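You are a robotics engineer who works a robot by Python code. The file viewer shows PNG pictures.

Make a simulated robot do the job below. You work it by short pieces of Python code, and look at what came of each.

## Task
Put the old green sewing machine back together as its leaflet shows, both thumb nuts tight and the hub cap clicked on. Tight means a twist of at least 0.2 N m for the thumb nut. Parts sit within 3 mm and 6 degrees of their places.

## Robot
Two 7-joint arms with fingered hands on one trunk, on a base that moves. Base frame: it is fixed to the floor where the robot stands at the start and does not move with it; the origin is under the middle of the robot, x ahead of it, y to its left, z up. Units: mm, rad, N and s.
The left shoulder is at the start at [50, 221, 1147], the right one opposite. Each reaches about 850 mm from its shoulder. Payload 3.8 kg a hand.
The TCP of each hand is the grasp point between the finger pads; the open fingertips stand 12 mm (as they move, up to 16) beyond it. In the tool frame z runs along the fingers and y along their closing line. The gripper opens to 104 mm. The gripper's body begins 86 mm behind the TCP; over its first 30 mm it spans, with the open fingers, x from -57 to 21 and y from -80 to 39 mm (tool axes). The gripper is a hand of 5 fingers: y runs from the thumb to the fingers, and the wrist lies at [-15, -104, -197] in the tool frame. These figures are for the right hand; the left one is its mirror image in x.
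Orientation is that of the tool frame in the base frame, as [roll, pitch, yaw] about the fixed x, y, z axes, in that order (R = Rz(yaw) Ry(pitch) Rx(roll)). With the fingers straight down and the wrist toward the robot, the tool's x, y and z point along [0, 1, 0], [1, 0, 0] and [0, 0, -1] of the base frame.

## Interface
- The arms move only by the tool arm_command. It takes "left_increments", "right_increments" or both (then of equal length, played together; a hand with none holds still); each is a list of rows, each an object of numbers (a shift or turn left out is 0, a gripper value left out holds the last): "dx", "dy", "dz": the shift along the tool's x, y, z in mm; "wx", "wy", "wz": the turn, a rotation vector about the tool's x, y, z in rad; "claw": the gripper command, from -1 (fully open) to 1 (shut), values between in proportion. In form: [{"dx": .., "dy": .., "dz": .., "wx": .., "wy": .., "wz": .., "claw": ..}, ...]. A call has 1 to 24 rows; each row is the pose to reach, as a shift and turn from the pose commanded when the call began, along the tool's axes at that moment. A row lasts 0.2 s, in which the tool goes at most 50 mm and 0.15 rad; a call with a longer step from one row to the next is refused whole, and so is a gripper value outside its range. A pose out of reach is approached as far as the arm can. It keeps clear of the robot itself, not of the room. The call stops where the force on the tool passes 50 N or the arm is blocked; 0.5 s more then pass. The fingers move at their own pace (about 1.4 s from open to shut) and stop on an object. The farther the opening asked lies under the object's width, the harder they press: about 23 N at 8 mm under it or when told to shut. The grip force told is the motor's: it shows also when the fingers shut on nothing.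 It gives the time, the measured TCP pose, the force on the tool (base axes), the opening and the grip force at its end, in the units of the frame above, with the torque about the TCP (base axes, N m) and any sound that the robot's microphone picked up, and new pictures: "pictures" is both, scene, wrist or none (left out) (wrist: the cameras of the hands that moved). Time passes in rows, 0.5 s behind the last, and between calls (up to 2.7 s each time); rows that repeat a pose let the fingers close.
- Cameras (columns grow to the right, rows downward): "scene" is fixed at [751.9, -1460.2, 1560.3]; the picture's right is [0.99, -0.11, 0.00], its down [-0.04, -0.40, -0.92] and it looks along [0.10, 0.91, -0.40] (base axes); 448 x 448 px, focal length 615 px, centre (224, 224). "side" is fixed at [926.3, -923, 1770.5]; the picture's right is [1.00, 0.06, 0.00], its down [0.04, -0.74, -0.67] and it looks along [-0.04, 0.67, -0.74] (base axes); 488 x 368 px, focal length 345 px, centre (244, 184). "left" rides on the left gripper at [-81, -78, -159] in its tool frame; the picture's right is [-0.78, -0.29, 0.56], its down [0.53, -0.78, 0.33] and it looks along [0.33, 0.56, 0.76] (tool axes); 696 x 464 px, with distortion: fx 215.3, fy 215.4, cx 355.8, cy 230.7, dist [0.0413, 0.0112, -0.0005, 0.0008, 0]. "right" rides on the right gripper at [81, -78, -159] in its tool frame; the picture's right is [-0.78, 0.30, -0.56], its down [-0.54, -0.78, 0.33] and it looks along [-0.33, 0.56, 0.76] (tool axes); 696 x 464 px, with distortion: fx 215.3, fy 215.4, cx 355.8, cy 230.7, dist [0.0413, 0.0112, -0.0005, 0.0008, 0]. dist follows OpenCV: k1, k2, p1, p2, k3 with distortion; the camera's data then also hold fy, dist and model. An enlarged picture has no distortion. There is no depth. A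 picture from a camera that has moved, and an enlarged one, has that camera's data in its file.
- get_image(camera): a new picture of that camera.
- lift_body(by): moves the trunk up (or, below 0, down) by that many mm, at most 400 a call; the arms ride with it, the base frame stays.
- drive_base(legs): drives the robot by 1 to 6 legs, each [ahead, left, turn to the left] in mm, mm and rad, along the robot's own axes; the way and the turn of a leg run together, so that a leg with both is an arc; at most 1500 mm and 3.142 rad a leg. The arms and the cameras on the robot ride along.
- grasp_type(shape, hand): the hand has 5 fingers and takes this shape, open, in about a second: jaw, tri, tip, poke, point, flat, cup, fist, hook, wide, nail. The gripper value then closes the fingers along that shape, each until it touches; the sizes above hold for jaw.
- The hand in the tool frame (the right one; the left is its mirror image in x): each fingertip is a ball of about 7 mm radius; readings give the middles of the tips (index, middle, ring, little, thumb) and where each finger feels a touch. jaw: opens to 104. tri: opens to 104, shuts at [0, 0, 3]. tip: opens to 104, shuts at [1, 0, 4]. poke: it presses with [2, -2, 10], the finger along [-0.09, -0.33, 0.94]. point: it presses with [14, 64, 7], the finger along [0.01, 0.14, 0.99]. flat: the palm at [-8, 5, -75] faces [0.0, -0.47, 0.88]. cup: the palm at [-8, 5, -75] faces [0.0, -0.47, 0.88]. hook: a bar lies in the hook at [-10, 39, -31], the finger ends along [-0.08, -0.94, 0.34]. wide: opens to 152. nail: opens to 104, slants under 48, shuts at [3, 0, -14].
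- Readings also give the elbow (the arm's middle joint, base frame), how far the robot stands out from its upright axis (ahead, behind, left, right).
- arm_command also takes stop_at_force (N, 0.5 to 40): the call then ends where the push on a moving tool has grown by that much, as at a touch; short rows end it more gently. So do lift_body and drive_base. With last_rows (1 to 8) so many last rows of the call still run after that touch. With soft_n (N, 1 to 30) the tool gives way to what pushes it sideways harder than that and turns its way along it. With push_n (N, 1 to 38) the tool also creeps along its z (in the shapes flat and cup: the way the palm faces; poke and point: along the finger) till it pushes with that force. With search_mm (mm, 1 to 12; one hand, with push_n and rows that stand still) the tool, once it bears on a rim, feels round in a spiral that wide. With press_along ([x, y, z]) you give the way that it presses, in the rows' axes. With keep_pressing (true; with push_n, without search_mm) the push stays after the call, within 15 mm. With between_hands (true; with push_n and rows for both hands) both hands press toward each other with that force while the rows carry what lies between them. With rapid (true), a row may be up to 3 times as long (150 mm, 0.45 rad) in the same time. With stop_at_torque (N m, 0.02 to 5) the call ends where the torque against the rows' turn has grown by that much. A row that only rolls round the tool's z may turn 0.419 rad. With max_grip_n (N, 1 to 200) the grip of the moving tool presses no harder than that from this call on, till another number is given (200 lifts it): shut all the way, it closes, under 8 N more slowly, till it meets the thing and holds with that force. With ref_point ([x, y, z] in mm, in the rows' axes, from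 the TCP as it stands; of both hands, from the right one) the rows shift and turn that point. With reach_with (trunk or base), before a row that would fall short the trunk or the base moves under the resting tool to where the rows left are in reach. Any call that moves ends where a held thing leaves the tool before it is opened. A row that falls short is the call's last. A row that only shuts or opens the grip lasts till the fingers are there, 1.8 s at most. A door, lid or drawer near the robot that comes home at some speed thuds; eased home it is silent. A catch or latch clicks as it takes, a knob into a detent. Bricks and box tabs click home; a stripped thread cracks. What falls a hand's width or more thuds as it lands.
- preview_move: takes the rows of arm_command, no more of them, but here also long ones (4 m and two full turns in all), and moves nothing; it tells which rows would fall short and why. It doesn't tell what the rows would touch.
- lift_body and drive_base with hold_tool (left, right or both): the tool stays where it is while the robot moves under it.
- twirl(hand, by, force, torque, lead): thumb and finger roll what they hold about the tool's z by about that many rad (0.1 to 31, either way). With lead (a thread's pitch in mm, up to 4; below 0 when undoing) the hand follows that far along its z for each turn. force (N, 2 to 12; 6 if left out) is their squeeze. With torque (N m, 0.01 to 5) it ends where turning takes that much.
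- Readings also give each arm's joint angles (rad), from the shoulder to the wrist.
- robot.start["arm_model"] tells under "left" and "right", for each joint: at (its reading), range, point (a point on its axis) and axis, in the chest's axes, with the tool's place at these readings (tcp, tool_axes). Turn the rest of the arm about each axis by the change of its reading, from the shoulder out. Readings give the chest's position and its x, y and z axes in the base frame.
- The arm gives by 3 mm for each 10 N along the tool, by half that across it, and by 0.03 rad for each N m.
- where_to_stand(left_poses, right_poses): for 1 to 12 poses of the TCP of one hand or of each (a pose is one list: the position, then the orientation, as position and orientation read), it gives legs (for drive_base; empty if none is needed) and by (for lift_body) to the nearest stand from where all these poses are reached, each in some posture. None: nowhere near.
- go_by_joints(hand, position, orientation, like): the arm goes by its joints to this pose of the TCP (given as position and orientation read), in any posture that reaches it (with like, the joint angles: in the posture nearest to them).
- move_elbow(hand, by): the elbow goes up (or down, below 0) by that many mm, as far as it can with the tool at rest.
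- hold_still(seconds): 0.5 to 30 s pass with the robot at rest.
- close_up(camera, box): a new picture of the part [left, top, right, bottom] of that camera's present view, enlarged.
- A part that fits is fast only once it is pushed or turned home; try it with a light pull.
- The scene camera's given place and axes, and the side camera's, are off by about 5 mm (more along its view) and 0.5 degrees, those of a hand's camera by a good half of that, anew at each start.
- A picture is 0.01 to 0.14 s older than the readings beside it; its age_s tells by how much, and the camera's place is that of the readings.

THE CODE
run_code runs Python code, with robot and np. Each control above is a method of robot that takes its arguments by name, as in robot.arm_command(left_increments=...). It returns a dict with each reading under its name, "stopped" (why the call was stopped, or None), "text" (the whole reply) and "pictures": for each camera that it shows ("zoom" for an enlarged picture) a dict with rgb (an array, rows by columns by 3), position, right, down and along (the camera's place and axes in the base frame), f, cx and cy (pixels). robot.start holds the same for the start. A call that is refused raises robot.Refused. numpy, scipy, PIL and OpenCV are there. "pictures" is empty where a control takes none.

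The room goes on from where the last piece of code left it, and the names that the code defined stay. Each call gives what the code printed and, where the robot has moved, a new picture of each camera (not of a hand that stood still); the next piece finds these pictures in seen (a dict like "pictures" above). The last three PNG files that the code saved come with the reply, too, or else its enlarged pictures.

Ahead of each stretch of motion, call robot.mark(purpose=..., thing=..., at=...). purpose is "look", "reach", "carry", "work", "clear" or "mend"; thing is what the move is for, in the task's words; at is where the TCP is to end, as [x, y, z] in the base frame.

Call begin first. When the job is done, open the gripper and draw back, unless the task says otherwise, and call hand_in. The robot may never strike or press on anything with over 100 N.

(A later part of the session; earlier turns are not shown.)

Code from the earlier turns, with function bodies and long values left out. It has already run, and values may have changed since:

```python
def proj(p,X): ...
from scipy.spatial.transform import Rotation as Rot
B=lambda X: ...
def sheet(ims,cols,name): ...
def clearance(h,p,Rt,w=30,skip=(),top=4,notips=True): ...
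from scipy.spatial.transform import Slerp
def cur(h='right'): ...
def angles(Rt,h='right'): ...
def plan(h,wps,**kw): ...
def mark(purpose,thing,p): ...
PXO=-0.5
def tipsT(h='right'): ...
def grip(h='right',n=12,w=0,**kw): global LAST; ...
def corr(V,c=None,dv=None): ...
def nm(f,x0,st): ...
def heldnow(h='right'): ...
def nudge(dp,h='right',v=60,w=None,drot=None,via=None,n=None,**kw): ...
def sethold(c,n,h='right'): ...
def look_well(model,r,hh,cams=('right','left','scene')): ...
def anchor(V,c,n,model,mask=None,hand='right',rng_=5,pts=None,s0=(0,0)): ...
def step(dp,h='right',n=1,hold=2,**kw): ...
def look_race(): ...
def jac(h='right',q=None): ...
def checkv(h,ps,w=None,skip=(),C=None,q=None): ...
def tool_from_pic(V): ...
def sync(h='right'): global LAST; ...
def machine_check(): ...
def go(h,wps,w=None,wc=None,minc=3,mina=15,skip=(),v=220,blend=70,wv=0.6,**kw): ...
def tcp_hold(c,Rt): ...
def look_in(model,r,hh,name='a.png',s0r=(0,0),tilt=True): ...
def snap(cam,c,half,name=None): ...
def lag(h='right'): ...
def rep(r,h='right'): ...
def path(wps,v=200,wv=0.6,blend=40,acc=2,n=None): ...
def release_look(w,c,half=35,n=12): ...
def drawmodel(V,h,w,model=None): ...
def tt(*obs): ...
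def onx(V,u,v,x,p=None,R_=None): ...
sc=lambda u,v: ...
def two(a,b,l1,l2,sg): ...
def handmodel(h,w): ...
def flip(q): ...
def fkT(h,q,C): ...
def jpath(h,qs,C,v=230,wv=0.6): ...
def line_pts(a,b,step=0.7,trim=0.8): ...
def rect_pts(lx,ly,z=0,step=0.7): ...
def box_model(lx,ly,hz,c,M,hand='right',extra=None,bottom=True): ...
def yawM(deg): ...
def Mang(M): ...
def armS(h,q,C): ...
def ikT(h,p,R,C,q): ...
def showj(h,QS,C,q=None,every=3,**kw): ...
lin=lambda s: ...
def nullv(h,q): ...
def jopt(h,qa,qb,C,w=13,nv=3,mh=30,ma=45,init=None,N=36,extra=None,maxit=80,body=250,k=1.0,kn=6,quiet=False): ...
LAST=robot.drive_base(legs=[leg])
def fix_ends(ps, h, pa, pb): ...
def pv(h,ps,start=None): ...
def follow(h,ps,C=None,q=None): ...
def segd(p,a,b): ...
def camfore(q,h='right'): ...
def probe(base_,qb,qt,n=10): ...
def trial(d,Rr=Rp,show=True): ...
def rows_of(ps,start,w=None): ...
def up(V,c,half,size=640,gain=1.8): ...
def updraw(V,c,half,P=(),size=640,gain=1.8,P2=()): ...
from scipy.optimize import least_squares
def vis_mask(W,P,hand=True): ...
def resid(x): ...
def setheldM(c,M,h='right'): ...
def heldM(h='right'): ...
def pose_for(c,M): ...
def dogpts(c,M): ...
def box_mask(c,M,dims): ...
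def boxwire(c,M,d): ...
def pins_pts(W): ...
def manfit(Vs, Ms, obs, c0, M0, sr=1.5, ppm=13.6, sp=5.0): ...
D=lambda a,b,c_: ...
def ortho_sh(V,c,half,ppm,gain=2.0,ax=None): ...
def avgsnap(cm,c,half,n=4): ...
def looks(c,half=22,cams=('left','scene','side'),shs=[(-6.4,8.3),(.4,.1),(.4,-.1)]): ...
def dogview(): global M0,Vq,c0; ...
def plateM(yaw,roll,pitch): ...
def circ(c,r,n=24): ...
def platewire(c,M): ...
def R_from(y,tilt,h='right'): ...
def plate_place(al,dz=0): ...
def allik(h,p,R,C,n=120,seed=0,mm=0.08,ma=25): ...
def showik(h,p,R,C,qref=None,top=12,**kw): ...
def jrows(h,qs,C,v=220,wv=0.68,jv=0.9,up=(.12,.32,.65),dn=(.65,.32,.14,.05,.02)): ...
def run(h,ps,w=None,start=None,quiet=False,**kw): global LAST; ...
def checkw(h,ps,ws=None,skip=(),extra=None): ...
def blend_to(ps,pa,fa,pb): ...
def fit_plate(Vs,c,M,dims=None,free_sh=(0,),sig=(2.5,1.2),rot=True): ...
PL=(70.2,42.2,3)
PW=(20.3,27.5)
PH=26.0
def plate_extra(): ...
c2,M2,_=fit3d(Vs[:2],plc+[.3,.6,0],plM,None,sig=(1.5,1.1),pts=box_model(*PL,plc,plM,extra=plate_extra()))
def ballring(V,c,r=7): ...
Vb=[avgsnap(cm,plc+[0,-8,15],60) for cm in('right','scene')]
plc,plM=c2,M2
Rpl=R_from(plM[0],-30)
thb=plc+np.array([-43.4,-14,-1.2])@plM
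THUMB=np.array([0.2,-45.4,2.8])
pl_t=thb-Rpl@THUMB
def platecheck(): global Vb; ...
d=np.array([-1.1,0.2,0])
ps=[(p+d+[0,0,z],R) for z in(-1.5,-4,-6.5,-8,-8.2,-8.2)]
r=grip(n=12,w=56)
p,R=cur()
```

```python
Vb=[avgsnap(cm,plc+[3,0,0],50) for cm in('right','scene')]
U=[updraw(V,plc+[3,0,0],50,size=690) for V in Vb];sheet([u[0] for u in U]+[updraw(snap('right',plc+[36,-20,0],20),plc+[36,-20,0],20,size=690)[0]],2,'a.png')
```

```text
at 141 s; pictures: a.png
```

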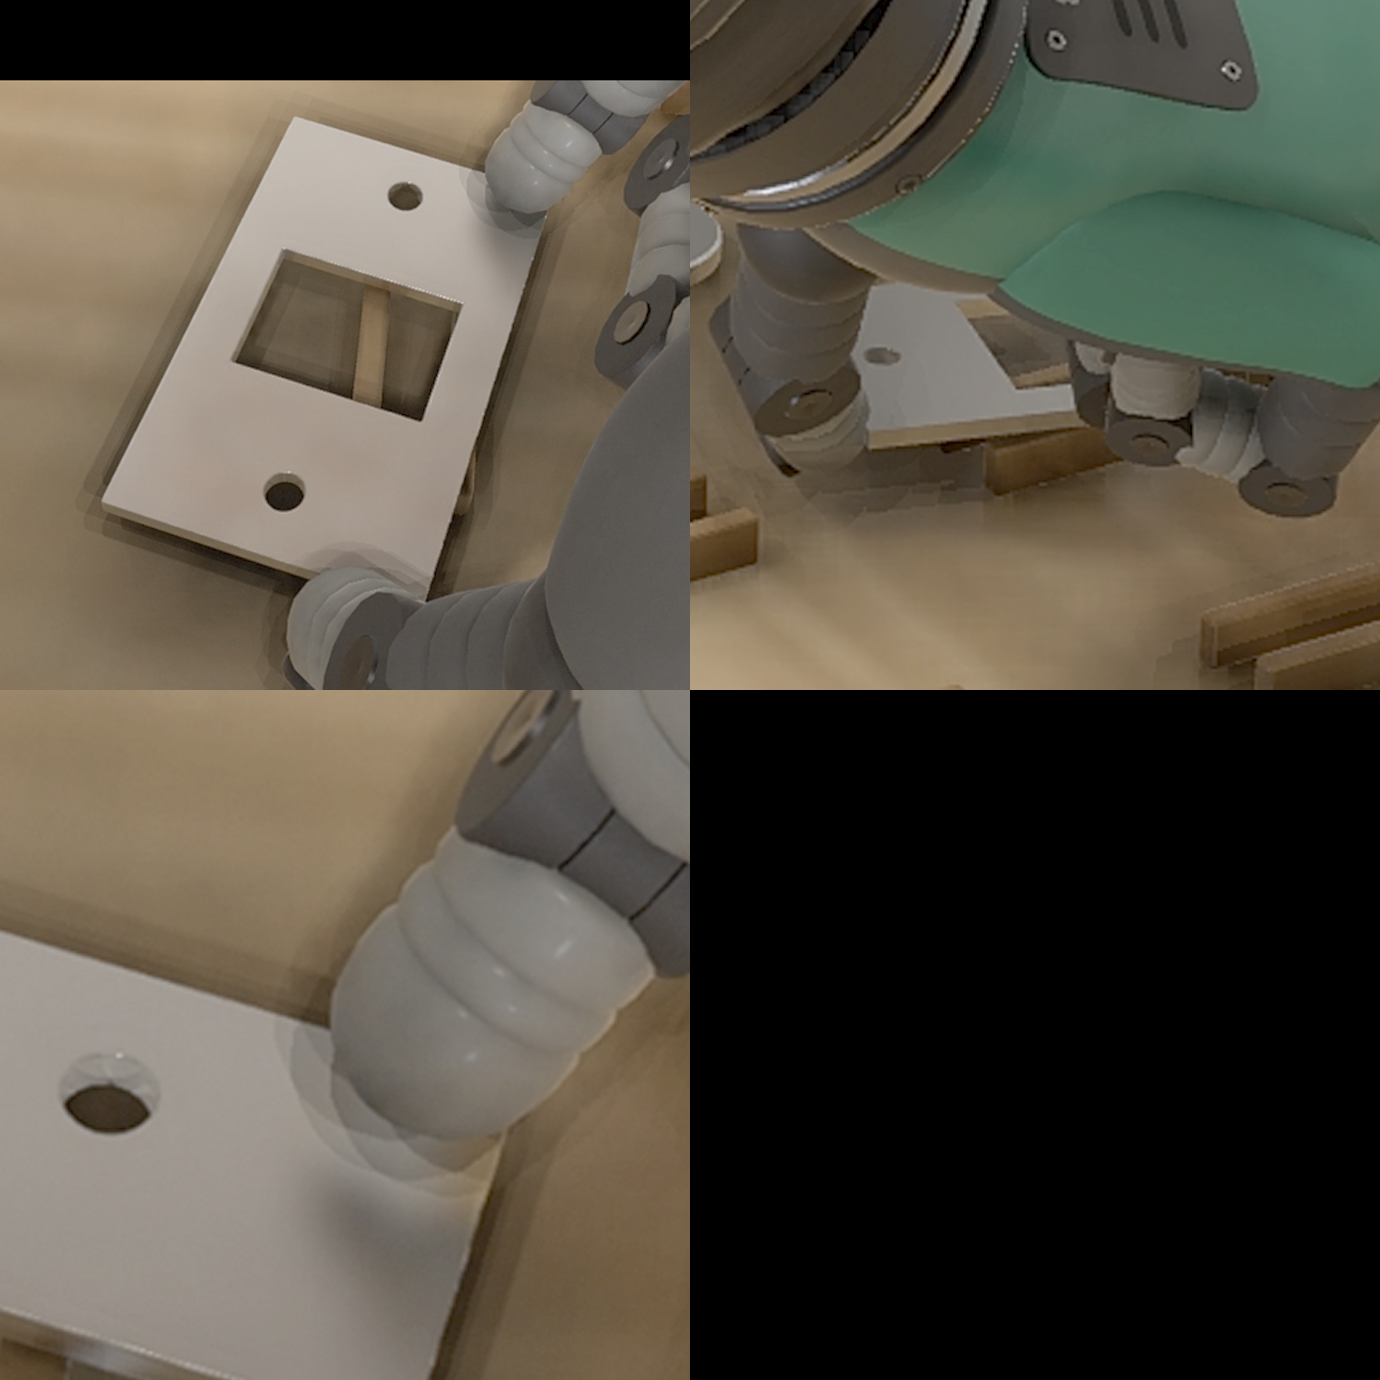

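```python
a,b=PL[0]/2,PL[1]/2;wa,wb=PW[0]/2,PW[1]/2
obs=[(0,(a,b,0),(295,117)),(0,(-a,b,0),(102,500)),(0,(PH,0,0),(405,196)),(0,(-PH,0,0),(284,491)),(0,(wa,wb,0),(283,249)),(0,(wa,-wb,0),(464,304)),(0,(-wa,-wb,0),(422,421)),(0,(-wa,wb,0),(230,360)),
(1,(-PH,0,0),(192,355)),(1,(-a,-b,0),(178,432)),(1,(-wa,-wb,0),(328,390))]
c4,M4=manfit(Vb,[u[1] for u in U],obs,plc+[4,0,0],yawM(-15),sr=20,ppm=6.9,sp=20);print(c4,Mang(M4),M4.round(3))
p,R=cur();print('balls',[((t-c4)@M4.T).round(1) for t in tipsT()],'touch',[((p+R@np.array(t)-c4)@M4.T).round(1) for t in LAST['right_touch'] if t is not None],tipsT())
sheet([updraw(V,plc+[3,0,0],50,P=platewire(c4,M4),size=690)[0] for V in Vb],2,'a.png')
```

```text
res [ 0.3 -0.   0.8  0.1 -0.3  0.1  0.3 -0.3  0.3 -0.1 -0.8 -0.2 -0.5 -0.3
  0.6 -0.1 -0.4  0.2 -0.4 -0.1 -0.5  0.1] sd [0.17 0.11 0.27]
[ 799.34086835 -585.91626206  883.30449872] {'yaw': -13.42, 'n': array([ 0.041, -0.018,  0.999])} [[ 0.972 -0.232 -0.044]
 [ 0.232  0.973  0.008]
 [ 0.041 -0.018  0.999]]
balls [array([ 31., -16.,   8.]), array([-42.4, -13.3,  -1.3])] touch [array([ 33.1, -17.4,   0.3]), array([-36.4, -13.1,  -0.7])] (array([ 826.03805941, -608.76833563,  889.80923287]), array([ 754.97308084, -588.95967864,  883.80957215]))
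at 141 s; pictures: a.png
```

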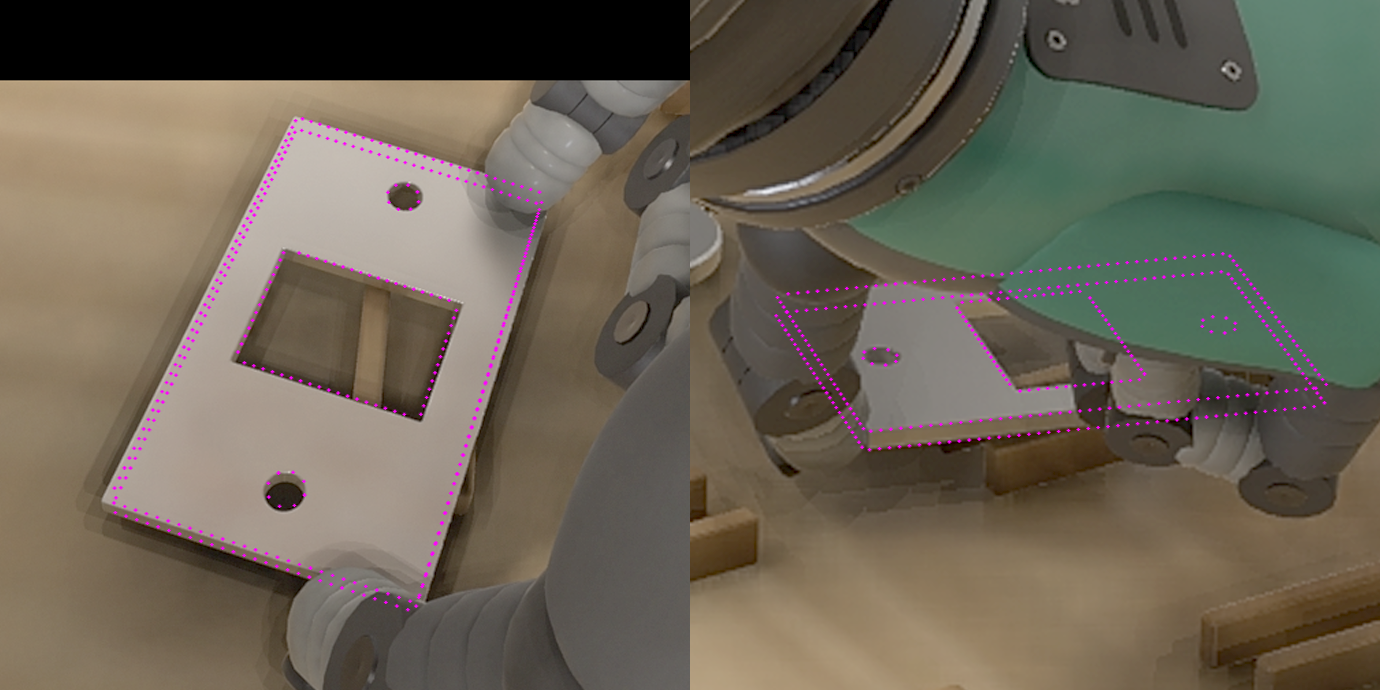

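```python
mark('mend','needle plate',cur()[0]+[5,0,-2])
p,R=cur()
r=run('right',[(p+[0.5,0,0],R),(p+[2.5,-0.5,0],R),(p+[4,-1,0],R),(p+[4,-1,0],R)],w=[72,78,83,83]);print(r.get('right_touch'))
Vb=[avgsnap(cm,plc+[3,0,0],55) for cm in('right','scene')]
U=[updraw(V,plc+[3,0,0],55,size=690) for V in Vb];sheet([u[0] for u in U],2,'a.png')
```

```text
t=142.3 stop=None right p=[ 794.96 -602.34  886.76] ang=(-14.64, -29.84, 3.92) F=[-0.7 -0.1 -0.1] M=[0.04 0.04 0.03] open=82.1 grip=0.1 elbow=[ 511. -760. 1331.] q=[0.766, 1.705, -1.824, 1.82, 2.094, 0.415, 0.243]
   tips [-0.3, 48.9, 3.7] [-0.2, -47.3, 3.3] {'right_touch': [None, None, None, None, [-5.1, -53.0, 10.5]], "right joints allow a turn about the tool's z of": [0.0, -5.585]}
   lag [-0.3 -2.   0.6]
[None, None, None, None, [-5.1, -53.0, 10.5]]
at 142 s; pictures: scene, right, side, a.png
```

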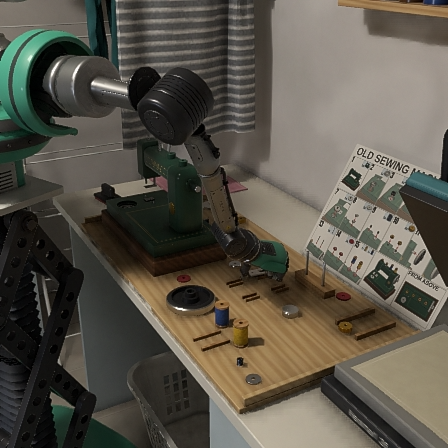

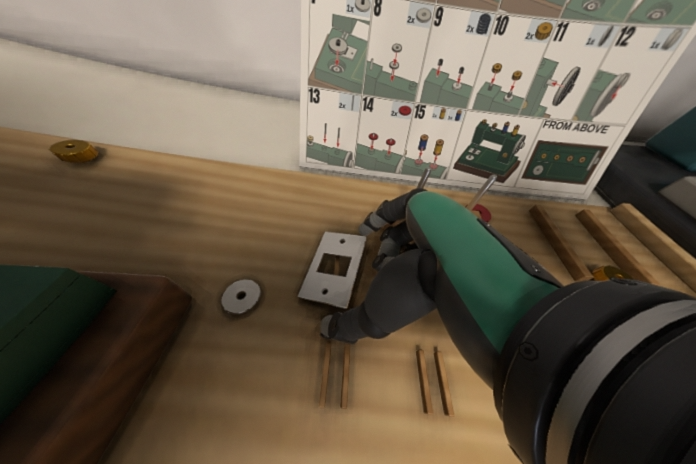

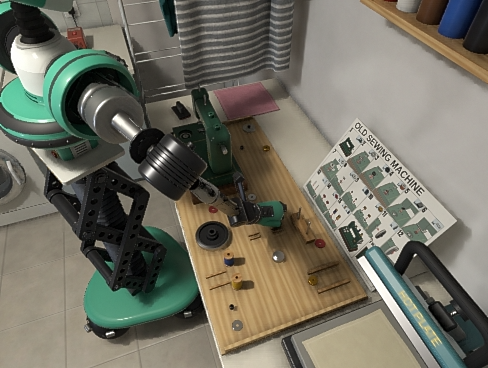

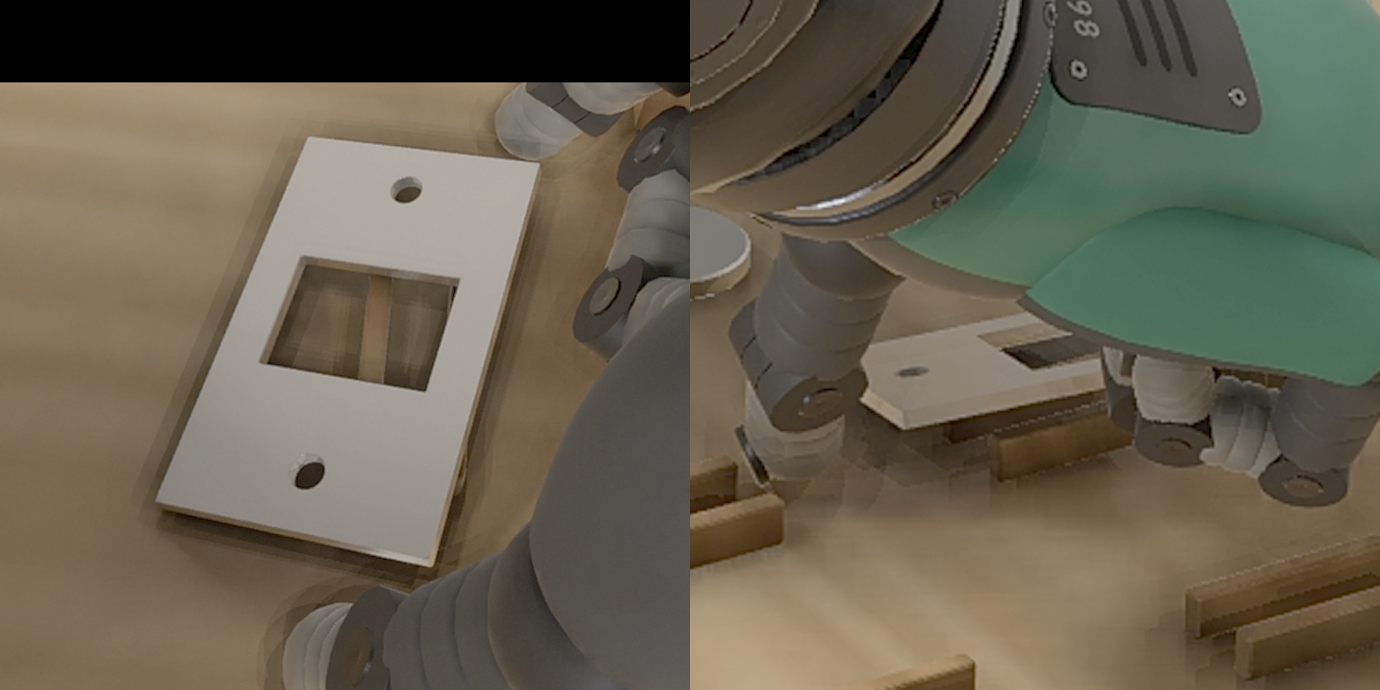

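```python
Ms=[u[1] for u in U]
def pr(V,M,P): return (proj(corr(V),B(P))+PXO+V.get('sh',(0,0)))@M[:,:2].T+M[:,2]
def f(x):
    M=Rot.from_rotvec(x[3:6]).as_matrix().T;a,b,wa,wb=x[6:10];o=[]
    for k,Q,uv in[(0,(a,b,0),(310,137)),(0,(a,-b,0),(540,163)),(0,(-a,b,0),(155,501)),(0,(-a,-b,0),(432,559)),(0,(26.05,0,0),(406,190)),(0,(-26.05,0,0),(307,471)),(0,(wa,wb,0),(301,256)),(0,(wa,-wb,0),(459,278)),(0,(-wa,-wb,0),(427,391)),(0,(-wa,wb,0),(259,362)),(1,(-26.05,0,0),(222,372)),(1,(-a,-b,0),(214,412)),(1,(-a,-b,-3),(214,430)),(1,(-wa,-wb,0),(343,369)),(1,(-wa,wb,0),(287,335))]:
        o+=list((pr(Vb[k],Ms[k],x[:3]+np.array(Q)@M+(x[10:13] if k==0 else 0))-uv)/6.3)
    return np.r_[np.array(o)/.25,x[10:13]/1.0]
s=least_squares(f,np.r_[plc,Rot.from_matrix(plM.T).as_rotvec(),35,21,10,13.7,0,0,0]);x=s.x;c5=x[:3];M5=Rot.from_rotvec(x[3:6]).as_matrix().T
print(c5,Mang(M5),M5.round(3),x[6:10]*2,'hand-frame offset',x[10:13],(s.fun*.25).round(1))
print('corner z',[(c5+np.array([i*x[6],j*x[7],-3])@M5)[2].round(1) for i in(-1,1) for j in(-1,1)])
print('balls',[((t-x[10:13]-c5)@M5.T).round(1) for t in tipsT()],tipsT())
```

```text
[ 801.62232866 -587.24116667  883.36331816] {'yaw': -11.85, 'n': array([0.001, 0.278, 0.96 ])} [[ 0.977 -0.205  0.058]
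 [ 0.213  0.938 -0.272]
 [ 0.001  0.278  0.96 ]] [69.72970308 43.91428344 20.30204104 28.29053314] hand-frame offset [ 0.1581694  -0.37469117 -0.37556238] [-0.4 -0.1 -0.  -0.  -0.  -0.  -0.2  0.   0.1 -0.1  0.2  0.1  0.1 -0.1
  0.2  0.1 -0.1 -0.   0.1  0.  -0.1 -0.  -0.2 -0.2  0.2 -0.1  0.3  0.2
 -0.1  0.   0.  -0.1 -0.1]
corner z [np.float64(884.4), np.float64(872.5), np.float64(888.5), np.float64(876.5)]
balls [array([ 45.5, -16.3,  -3.4]), array([-50.6, -11.7,  -2.8])] (array([ 842.77837861, -613.20043315,  886.75936018]), array([ 749.86598176, -589.04239594,  880.57181212]))
at 142 s; pictures: none, as the robot has not moved
```

```python
PL=(69.9,43.9,3);PW=(20.3,28.3);PH=26.05;plc,plM=c5+x[10:13],M5
ti=plc+np.array([48,-14.5,-4.2])@plM;th_=plc+np.array([-48,-14.5,-2.9])@plM
Rpl=R_from(ti-th_,-29);pl_t=(ti+th_)/2-Rpl@[0,0.3,3.4];print(pl_t,angles(Rpl),th_,cur()[0])
mark('mend','needle plate',pl_t)
ps=plan('right',[(pl_t,Rpl)],n=3);r=run('right',ps+[ps[-1]],w=78,stop_at_force=3)
print('balls',[((t-plc)@plM.T).round(1) for t in tipsT()],r.get('right_touch'))
Vb=[avgsnap(cm,plc,55) for cm in('right','scene')]
sheet([updraw(V,plc,55,P=platewire(plc,plM)[::2],P2=np.concatenate([ballring(V,t) for t in tipsT()]),size=690)[0] for V in Vb],2,'a.png')
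```

```text
[ 797.91670531 -603.73104509  886.48420871] (-12.06, -29.0, 2.59) [ 751.78922692 -592.18620441  881.36148966] [ 794.95538453 -602.33989831  886.76391909]
t=143.5 stop=None right p=[ 798.7  -604.27  885.98] ang=(-12.01, -29.07, 2.52) F=[-0.3  0.3  0.2] M=[-0.03  0.01  0.  ] open=76.6 grip=0.0 elbow=[ 516. -758. 1330.] q=[0.778, 1.705, -1.81, 1.789, 2.012, 0.337, 0.298]
   tips [-0.1, 47.8, 4.1] [-0.2, -47.3, 3.3] {"right joints allow a turn about the tool's z of": [0.0, 0.0]}
   lag [-1.5 -1.3  0.9]
balls [array([ 48.3, -14.2,  -5.4]), array([-46.8, -15. ,  -3.6])] None
at 144 s; pictures: scene, right, side, a.png
```

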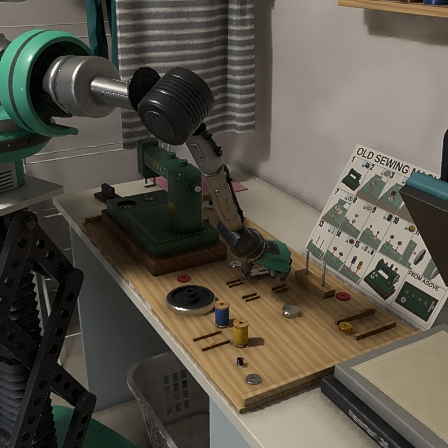

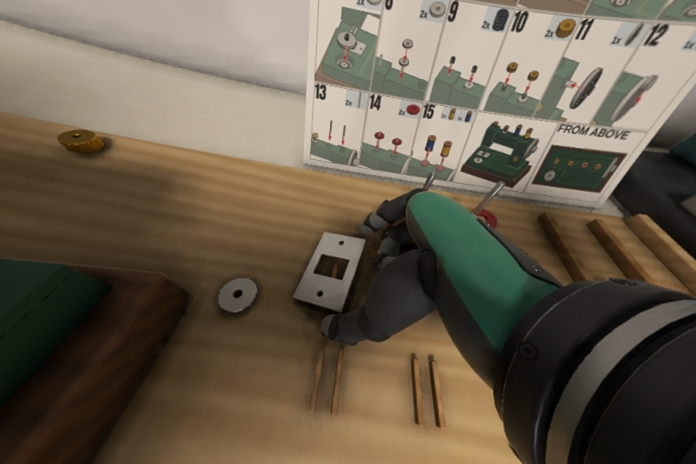

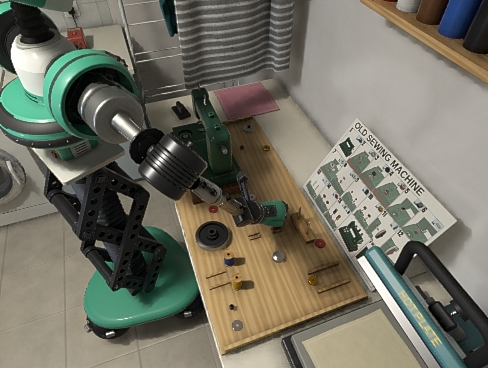

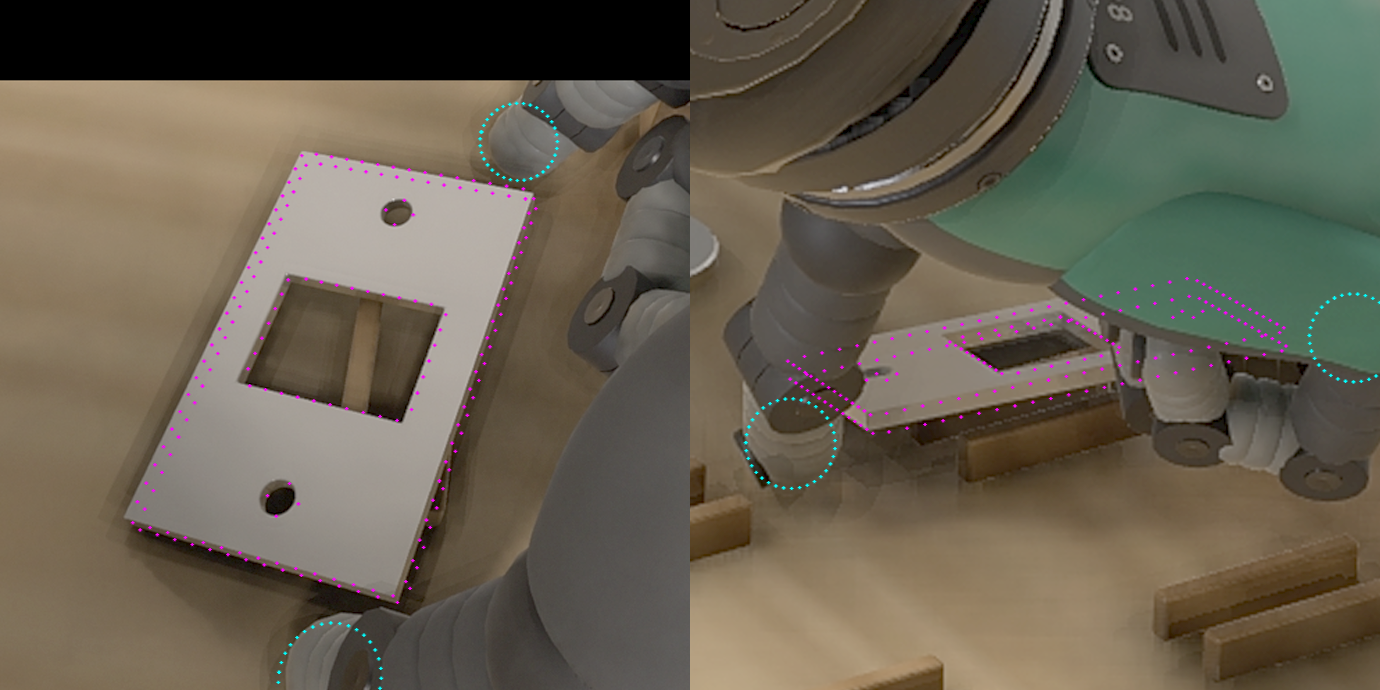

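```python
r=grip(n=7.5,w=60);print(r.get('right_touch'))
p,R=cur();print('touch',[((p+R@np.array(t)-plc)@plM.T).round(1) for t in r['right_touch'] if t is not None],'balls',[((t-plc)@plM.T).round(1) for t in tipsT()])
Vb=[avgsnap(cm,plc,55) for cm in('right','scene')]
sheet([updraw(V,plc,55,P=platewire(plc,plM)[::2],size=690)[0] for V in Vb],2,'a.png')
```

```text
t=144.6 stop=None right p=[ 798.55 -604.2   885.75] ang=(-12.03, -29.09, 2.49) F=[ 0.1  0.6 -0.2] M=[-0.01  0.    0.  ] open=68.9 grip=7.5 elbow=[ 516. -758. 1330.] q=[0.778, 1.705, -1.81, 1.789, 2.012, 0.339, 0.298]
   tips [1.6, 31.1, 0.9] [-0.5, -31.5, 2.1] {'right_mean force': [-0.08, 0.07, -0.02], "right joints allow a turn about the tool's z of": [0.0, 0.0]}
   lag [-1.4 -1.8  1.6]
None
Traceback (most recent call last):
  File "code131", line 2, in <module>
    p,R=cur();print('touch',[((p+R@np.array(t)-plc)@plM.T).round(1) for t in r['right_touch'] if t is not None],'balls',[((t-plc)@plM.T).round(1) for t in tipsT()])
                                                                             ~^^^^^^^^^^^^^^^
KeyError: 'right_touch'
at 145 s; pictures: scene, right, side
```

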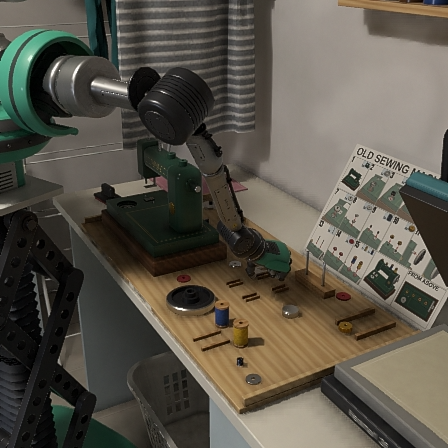

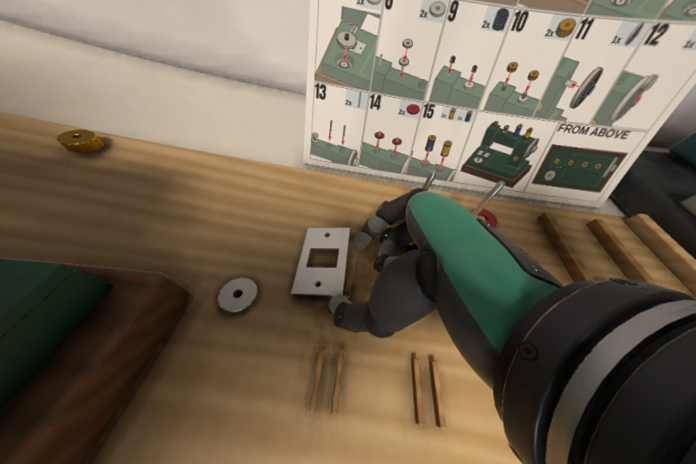

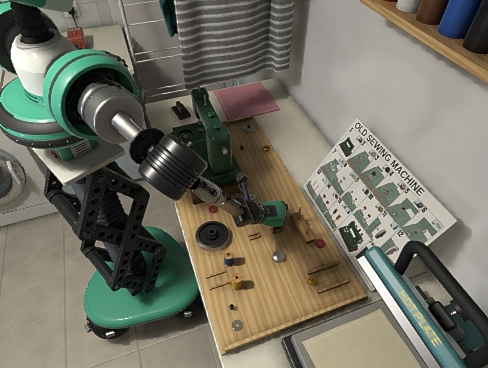

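```python
print(LAST['text'])
cc=plc+[0,8,0]
Vb=[avgsnap(cm,cc,55) for cm in('right','scene')]
U=[updraw(V,cc,55,size=690) for V in Vb];sheet([u[0] for u in U],2,'a.png')
```

```text
clock: 144.6
left_position: [310.5, 345.6, 1010.4]
left_orientation: [2.615, -0.001, 1.633]
left_wrist_force: [0.6, -0.6, -0.1]
left_mean force: [0.0, -0.11, 0.21]
left_torque: [-0.04, -0.02, 0.01]
left_opening: 103.5
left_finger_force: 0.1
left_shape: jaw
left_fingertips: [[-5.8, 58.3, 2.7], [10.4, 59.0, 4.1], [28.1, 60.2, 0.3], [43.5, 57.1, -18.1], [-0.1, -59.6, 2.1]]
left_joint angles: [0.557, 1.878, -1.428, 1.89, 0.435, 0.763, 0.679]
left_elbow: [-0.4, 178.6, 1384.5]
right_position: [974.0, -237.9, 885.5]
right_orientation: [3.091, -0.506, 1.796]
right_wrist_force: [-0.2, 0.6, -0.2]
right_mean force: [-0.08, 0.07, -0.02]
right_torque: [-0.01, 0.0, 0.0]
right_opening: 68.9
right_finger_force: 7.5
right_shape: nail
right_fingertips: [[1.6, 31.1, 0.9], [-8.0, -3.5, -51.7], [-24.4, -6.8, -58.9], [-37.0, -8.3, -65.4], [-0.5, -31.5, 2.1]]
right_joint angles: [0.778, 1.705, -1.81, 1.789, 2.012, 0.339, 0.298]
right_elbow: [775.6, -489.3, 1330.1]
right joints allow a turn about the tool's z of: [0.0, 0.0]
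trunk travel left (down, up): [-400.0, 57.0]
robot x, y, heading: [389.9, -150.6, 0.844]
stands out: [387.0, 325.0, 595.0, 584.0]
chest position: [371.5, -170.2, 1329.1]
chest axes: [[0.6651, 0.7466, -0.01], [-0.7467, 0.6652, 0.0], [0.0067, 0.0075, 1.0]]
at 145 s; pictures: a.png
```

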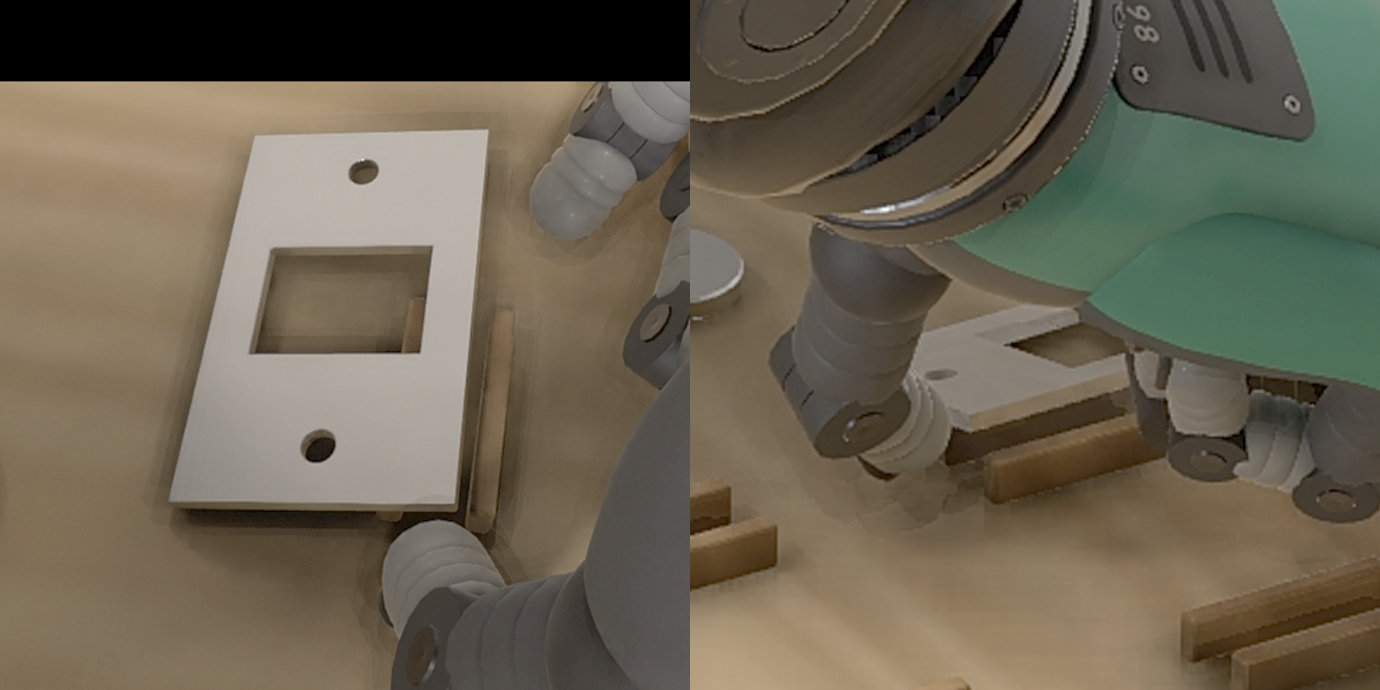

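```python
a,b=PL[0]/2,PL[1]/2;wa,wb=PW[0]/2,PW[1]/2
obs=[(0,(a,b,0),(254,135)),(0,(a,-b,0),(488,129)),(0,(-a,b,0),(169,501)),(0,(-a,-b,0),(456,504)),(0,(PH,0,0),(363,171)),(0,(-PH,0,0),(318,445)),(0,(wa,wb,0),(270,248)),(0,(wa,-wb,0),(433,245)),(0,(-wa,-wb,0),(422,353)),(0,(-wa,wb,0),(249,354)),
(1,(-PH,0,0),(251,374)),(1,(-a,-b,0),(278,414)),(1,(-a,-b,-3),(279,432)),(1,(-wa,-wb,0),(383,366))]
c6,M6=manfit(Vb,[u[1] for u in U],obs,plc+[10,8,-2],plateM(3,-13,0),sr=20,ppm=6.3,sp=20);print(c6,Mang(M6),M6.round(3))
print('corner z',[(c6+np.array([i*a,j*b,-3])@M6).round(1) for i in(-1,1) for j in(-1,1)])
print('balls',[((t-c6)@M6.T).round(1) for t in tipsT()],tipsT())
rl=np.r_[boxwire(np.array([796,-590,880.4]),np.eye(3),(36,3,7.7)),boxwire(np.array([796,-605,880.4]),np.eye(3),(36,3,7.7))]
sheet([updraw(V,cc,55,P=platewire(c6,M6),P2=np.concatenate([rl]+[ballring(V,t) for t in tipsT()]),size=690)[0] for V in Vb],2,'a.png')
```

```text
res [ 0.  -0.   0.2 -0.1 -0.5  0.3 -0.2  0.3  0.1 -0.  -0.   0.4  0.1 -0.1
  0.   0.  -0.2 -0.  -0.1 -0.  -0.  -0.   0.4 -0.2  0.5 -0.1  0.1  0.1] sd [0.15 0.1  0.25]
[ 810.91921304 -577.63405914  881.37838696] {'yaw': 1.85, 'n': array([0.004, 0.239, 0.971])} [[ 0.999  0.032 -0.012]
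 [-0.034  0.97  -0.239]
 [ 0.004  0.239  0.971]]
corner z [array([ 776.7, -600.8,  884.1]), array([ 775.2, -558.2,  873.6]), array([ 846.6, -598.5,  883.3]), array([ 845.1, -555.9,  872.8])]
balls [array([ 17.3, -32.3,  -1.9]), array([-43.6, -17.6,  -3.9])] (array([ 829.31914309, -608.88450931,  887.09709629]), array([ 767.98021435, -597.0872616 ,  882.30431349]))
at 145 s; pictures: a.png
```

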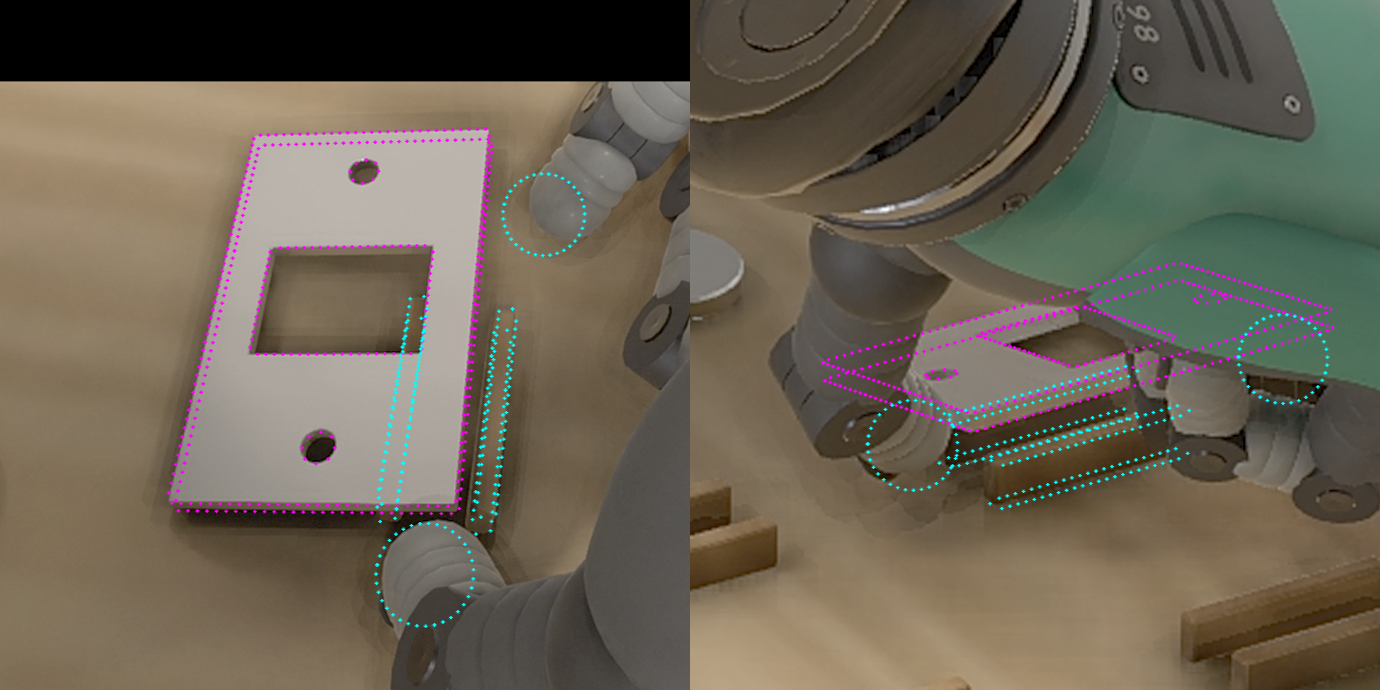

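```python
plc,plM=c6,M6
ti=plc+np.array([48,-9,-2.0])@plM;th_=plc+np.array([-48,-9,-2.0])@plM
Rpl=R_from(ti-th_,-28);pl_t=(ti+th_)/2-Rpl@[0,0.0,3.4];print(pl_t,angles(Rpl),ti,th_)
p,R=cur();TB=np.array([0,-48,3.0]);t0=p+R@TB;t1=pl_t+Rpl@TB;sl=Slerp([0,1],Rot.from_matrix([R,Rpl]))
ps=[(p+[0,0,.5],R)]
for tb,s in((t0+[3,0,1.5],0),(t0+[9,0,2],0.05),(t1+[0,-4,1.5],0.25),(t1+[0,-2,1],0.55),(t1+[0,-.5,.5],0.85),(t1,0.97),(t1,1),(t1,1)):
    Rs=sl(s).as_matrix();ps.append((tb-Rs@TB,Rs))
ws=[70,84,84,84,84,84,80,76,76]
for (pp,Rs),w in zip(ps,ws): print(((pp+Rs@[0,w/2+7,3.7]-plc)@plM.T).round(1),((pp+Rs@[0,-w/2-7,3]-plc)@plM.T).round(1),clearance('right',pp,Rs,w,top=2))
print(pv('right',ps));print(follow('right',ps)[-1].round(2))
```

```text
[ 811.30623202 -588.440578    884.58909573] (1.85, -28.0, -0.68) [ 859.19093163 -585.29653495  881.0211081 ] [ 763.24766677 -588.3961659   882.15345742]
[ 28.  -34.4  -4.6] [-53.5 -14.2  -3.7] [('tips/rail3', 11.2), ('tips/rail4', 12.6)]
[ 37.8 -36.5  -3.6] [-57.3 -12.8  -2.7] [('tips/rail3', 7.7), ('index/holder', 13.1)]
[ 44.1 -35.6  -3.1] [-51.3 -13.2  -2.2] [('tips/rail4', 10.5), ('tips/rail3', 13.7)]
[ 47.3 -31.   -2. ] [-49.1 -13.3  -1.2] [('tips/rail4', 8.5), ('tips/rail3', 16.0)]
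[ 48.4 -21.8  -1.9] [-49.1 -11.3  -1.2] [('tips/rail4', 8.4), ('tips/rail3', 15.9)]
[ 48.9 -13.   -1.9] [-49.   -9.8  -1.3] [('tips/rail4', 8.4), ('tips/rail3', 15.8)]
[47.  -9.5 -2.2] [-47.   -9.3  -1.7] [('tips/rail4', 6.3), ('ring/pinA', 14.5)]
[45.  -8.8 -2.2] [-45.   -9.3  -1.7] [('tips/rail4', 4.3), ('ring/pinA', 14.2)]
[45.  -8.8 -2.2] [-45.   -9.3  -1.7] [('tips/rail4', 4.3), ('ring/pinA', 14.2)]
every row is in reach
[ 0.76  1.64 -1.7   1.65  0.94  0.18  1.23]
at 145 s; pictures: scene, right, side
```

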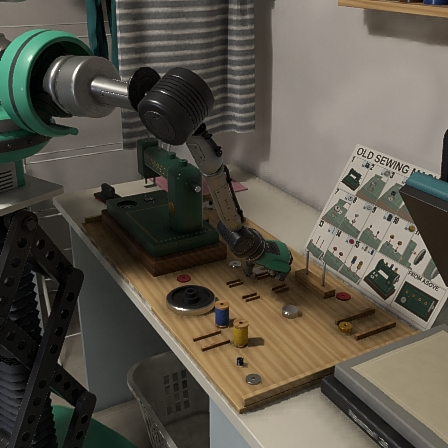

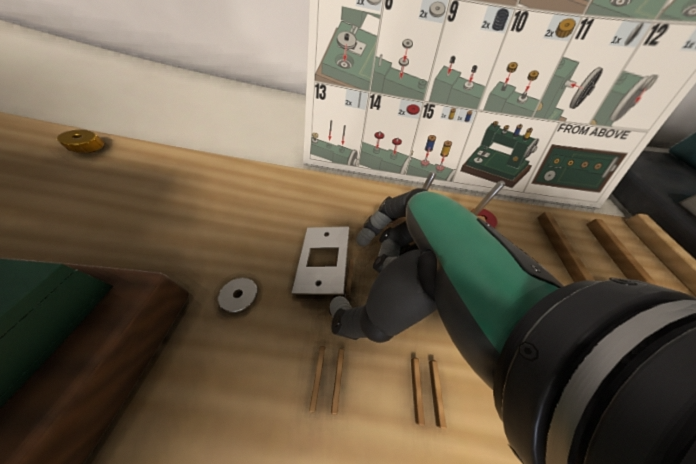

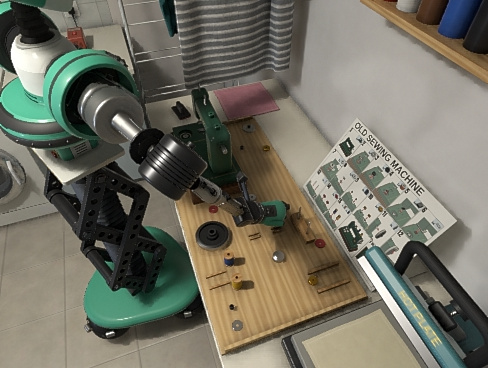

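```python
def dens(ps,ws,k0,k1):
    o=[];w=[]
    for i,(pp,Rs) in enumerate(ps):
        if k0<=i<=k1: a=ps[i-1];o.append(((a[0]+pp)/2,Slerp([0,1],Rot.from_matrix([a[1],Rs]))(.5).as_matrix()));w.append(ws[i])
        o.append((pp,Rs));w.append(ws[i])
    return o,w
ws[0]=80
ps2,ws2=dens(ps,ws,3,5)
mark('mend','needle plate',pl_t)
r=run('right',ps2,w=ws2,stop_at_force=4)
def platelook(half=55):
    global Vb,U
    Vb=[avgsnap(cm,plc,half+6) for cm in('right','scene')];tt=tipsT()
    Vt=[snap('right',t,16) for t in tt]
    U=[updraw(V,plc,half+6,P=platewire(plc,plM)[::2],P2=np.concatenate([ballring(V,t) for t in tt]),size=620) for V in Vb]
    sheet([u[0] for u in U]+[updraw(V,t,16,P=platewire(plc,plM),P2=ballring(V,t),size=620)[0] for V,t in zip(Vt,tt)],2,'a.png')
    print('balls',[((t-plc)@plM.T).round(1) for t in tt],LAST.get('right_touch'))
platelook()
```

```text
t=148.7 stop=None right p=[ 810.62 -588.99  885.15] ang=(1.99, -28.15, -0.54) F=[-0.6 -0.6 -0.2] M=[-0.03  0.    0.  ] open=73.0 grip=0.0 elbow=[ 531. -755. 1323.] q=[0.716, 1.648, -1.663, 1.648, 0.927, 0.201, 1.243]
   tips [-0.5, 45.4, 4.1] [0.0, -45.6, 3.1] {"right joints allow a turn about the tool's z of": [0.0, -1.745]}
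   lag [-0.6 -1.1  1.1]
balls [array([44.7, -9.5, -2.3]), array([-46.3,  -9.9,  -1.5])] None
at 149 s; pictures: scene, right, side, a.png
```

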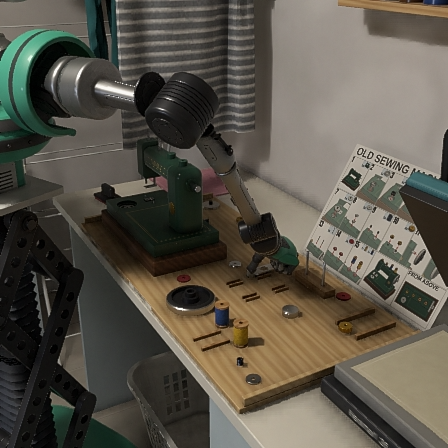

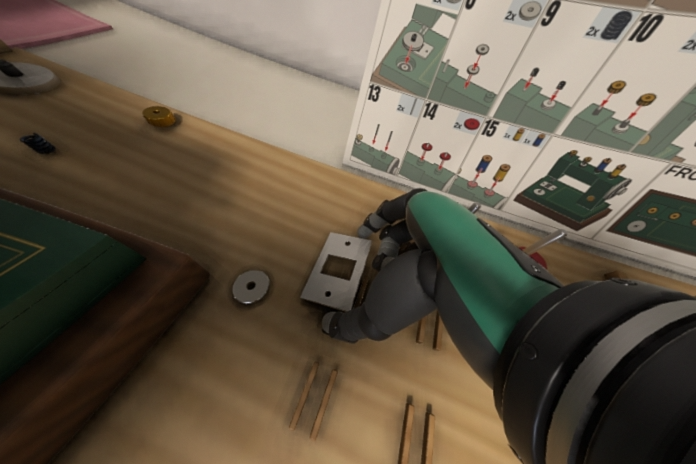

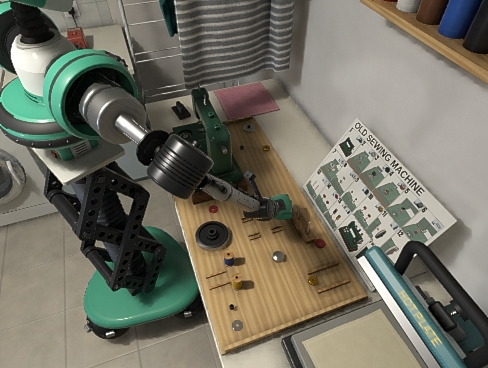

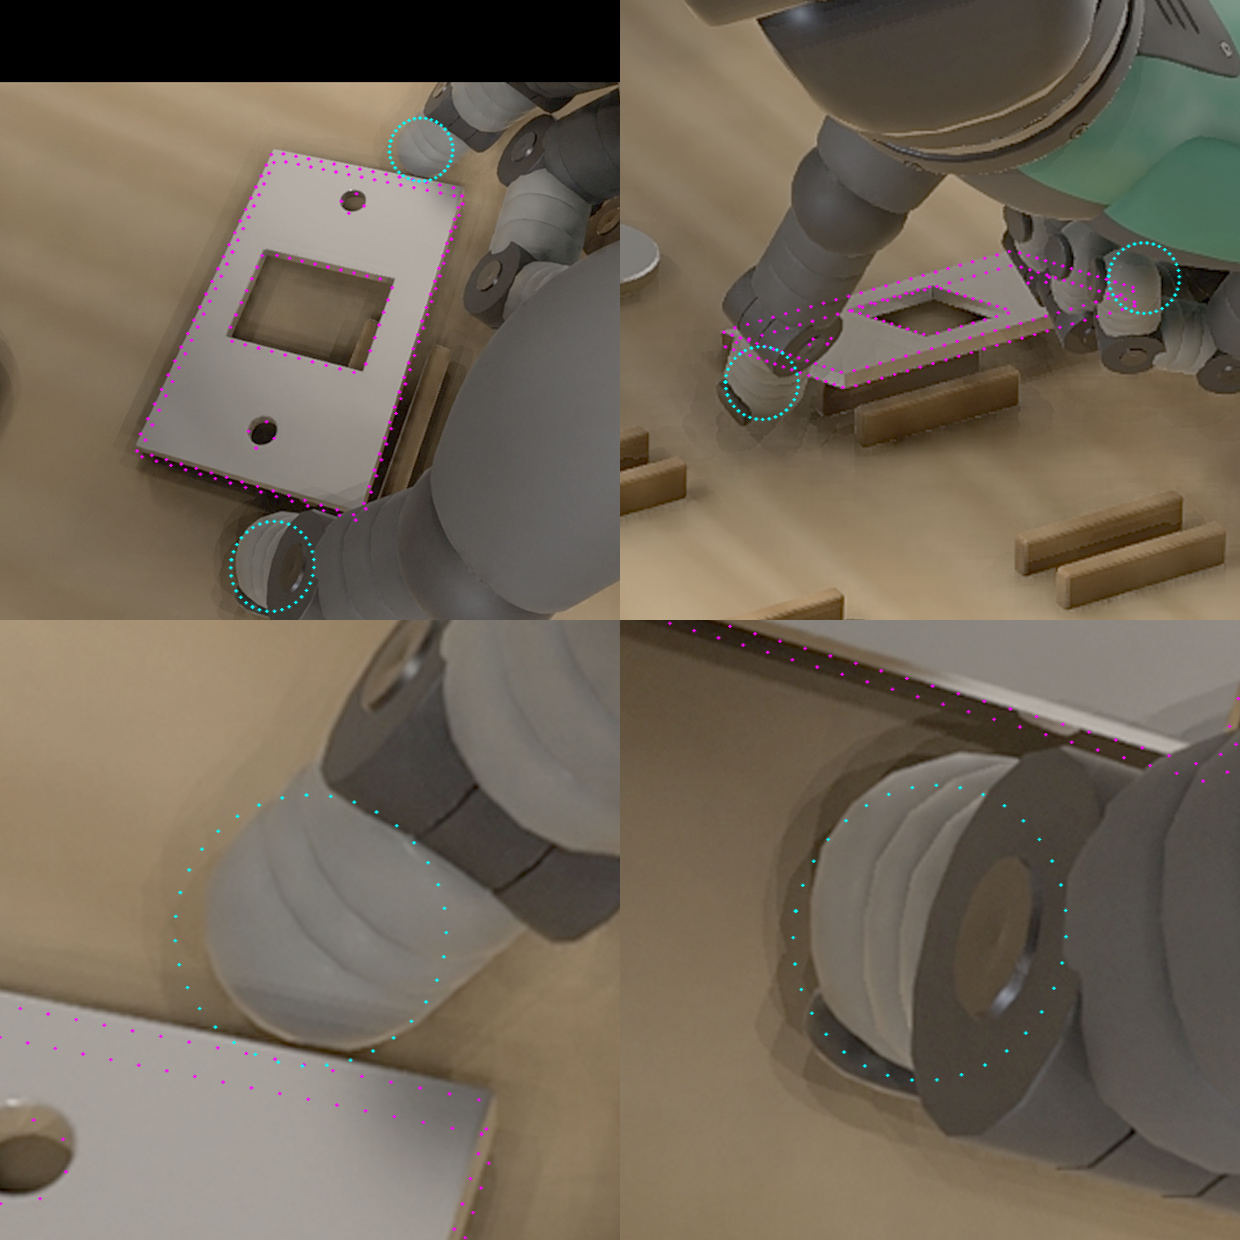

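```python
r=grip(n=7,w=62)
p,R=cur();print('touch',[((p+R@np.array(t)-plc)@plM.T).round(1) for t in r.get('right_touch',[]) if t is not None])
platelook()
```

```text
t=149.8 stop=None right p=[ 810.84 -589.15  885.06] ang=(1.97, -28.13, -0.53) F=[ 0.5 -0.  -1.1] M=[-0.03  0.03  0.04] open=64.9 grip=7.0 elbow=[ 531. -755. 1323.] q=[0.716, 1.648, -1.663, 1.648, 0.929, 0.201, 1.241]
   tips [0.1, 39.6, -2.1] [2.0, -35.0, -2.1] {'right_mean force': [0.16, -0.01, 0.03], 'right_touch': [[-5.5, 40.2, 5.2], None, None, None, [1.3, -30.3, -0.9]], "right joints allow a turn about the tool's z of": [0.0, -1.745]}
   lag [-0.5 -1.4  0.6]
touch [array([ 39.7, -12.6,  -6.6]), array([-30.8, -11.7,   2.3])]
balls [array([ 39.1, -13.3,   2.6]), array([-35.5, -12. ,   3.6])] [[-5.5, 40.2, 5.2], None, None, None, [1.3, -30.3, -0.9]]
at 150 s; pictures: scene, right, side, a.png
```

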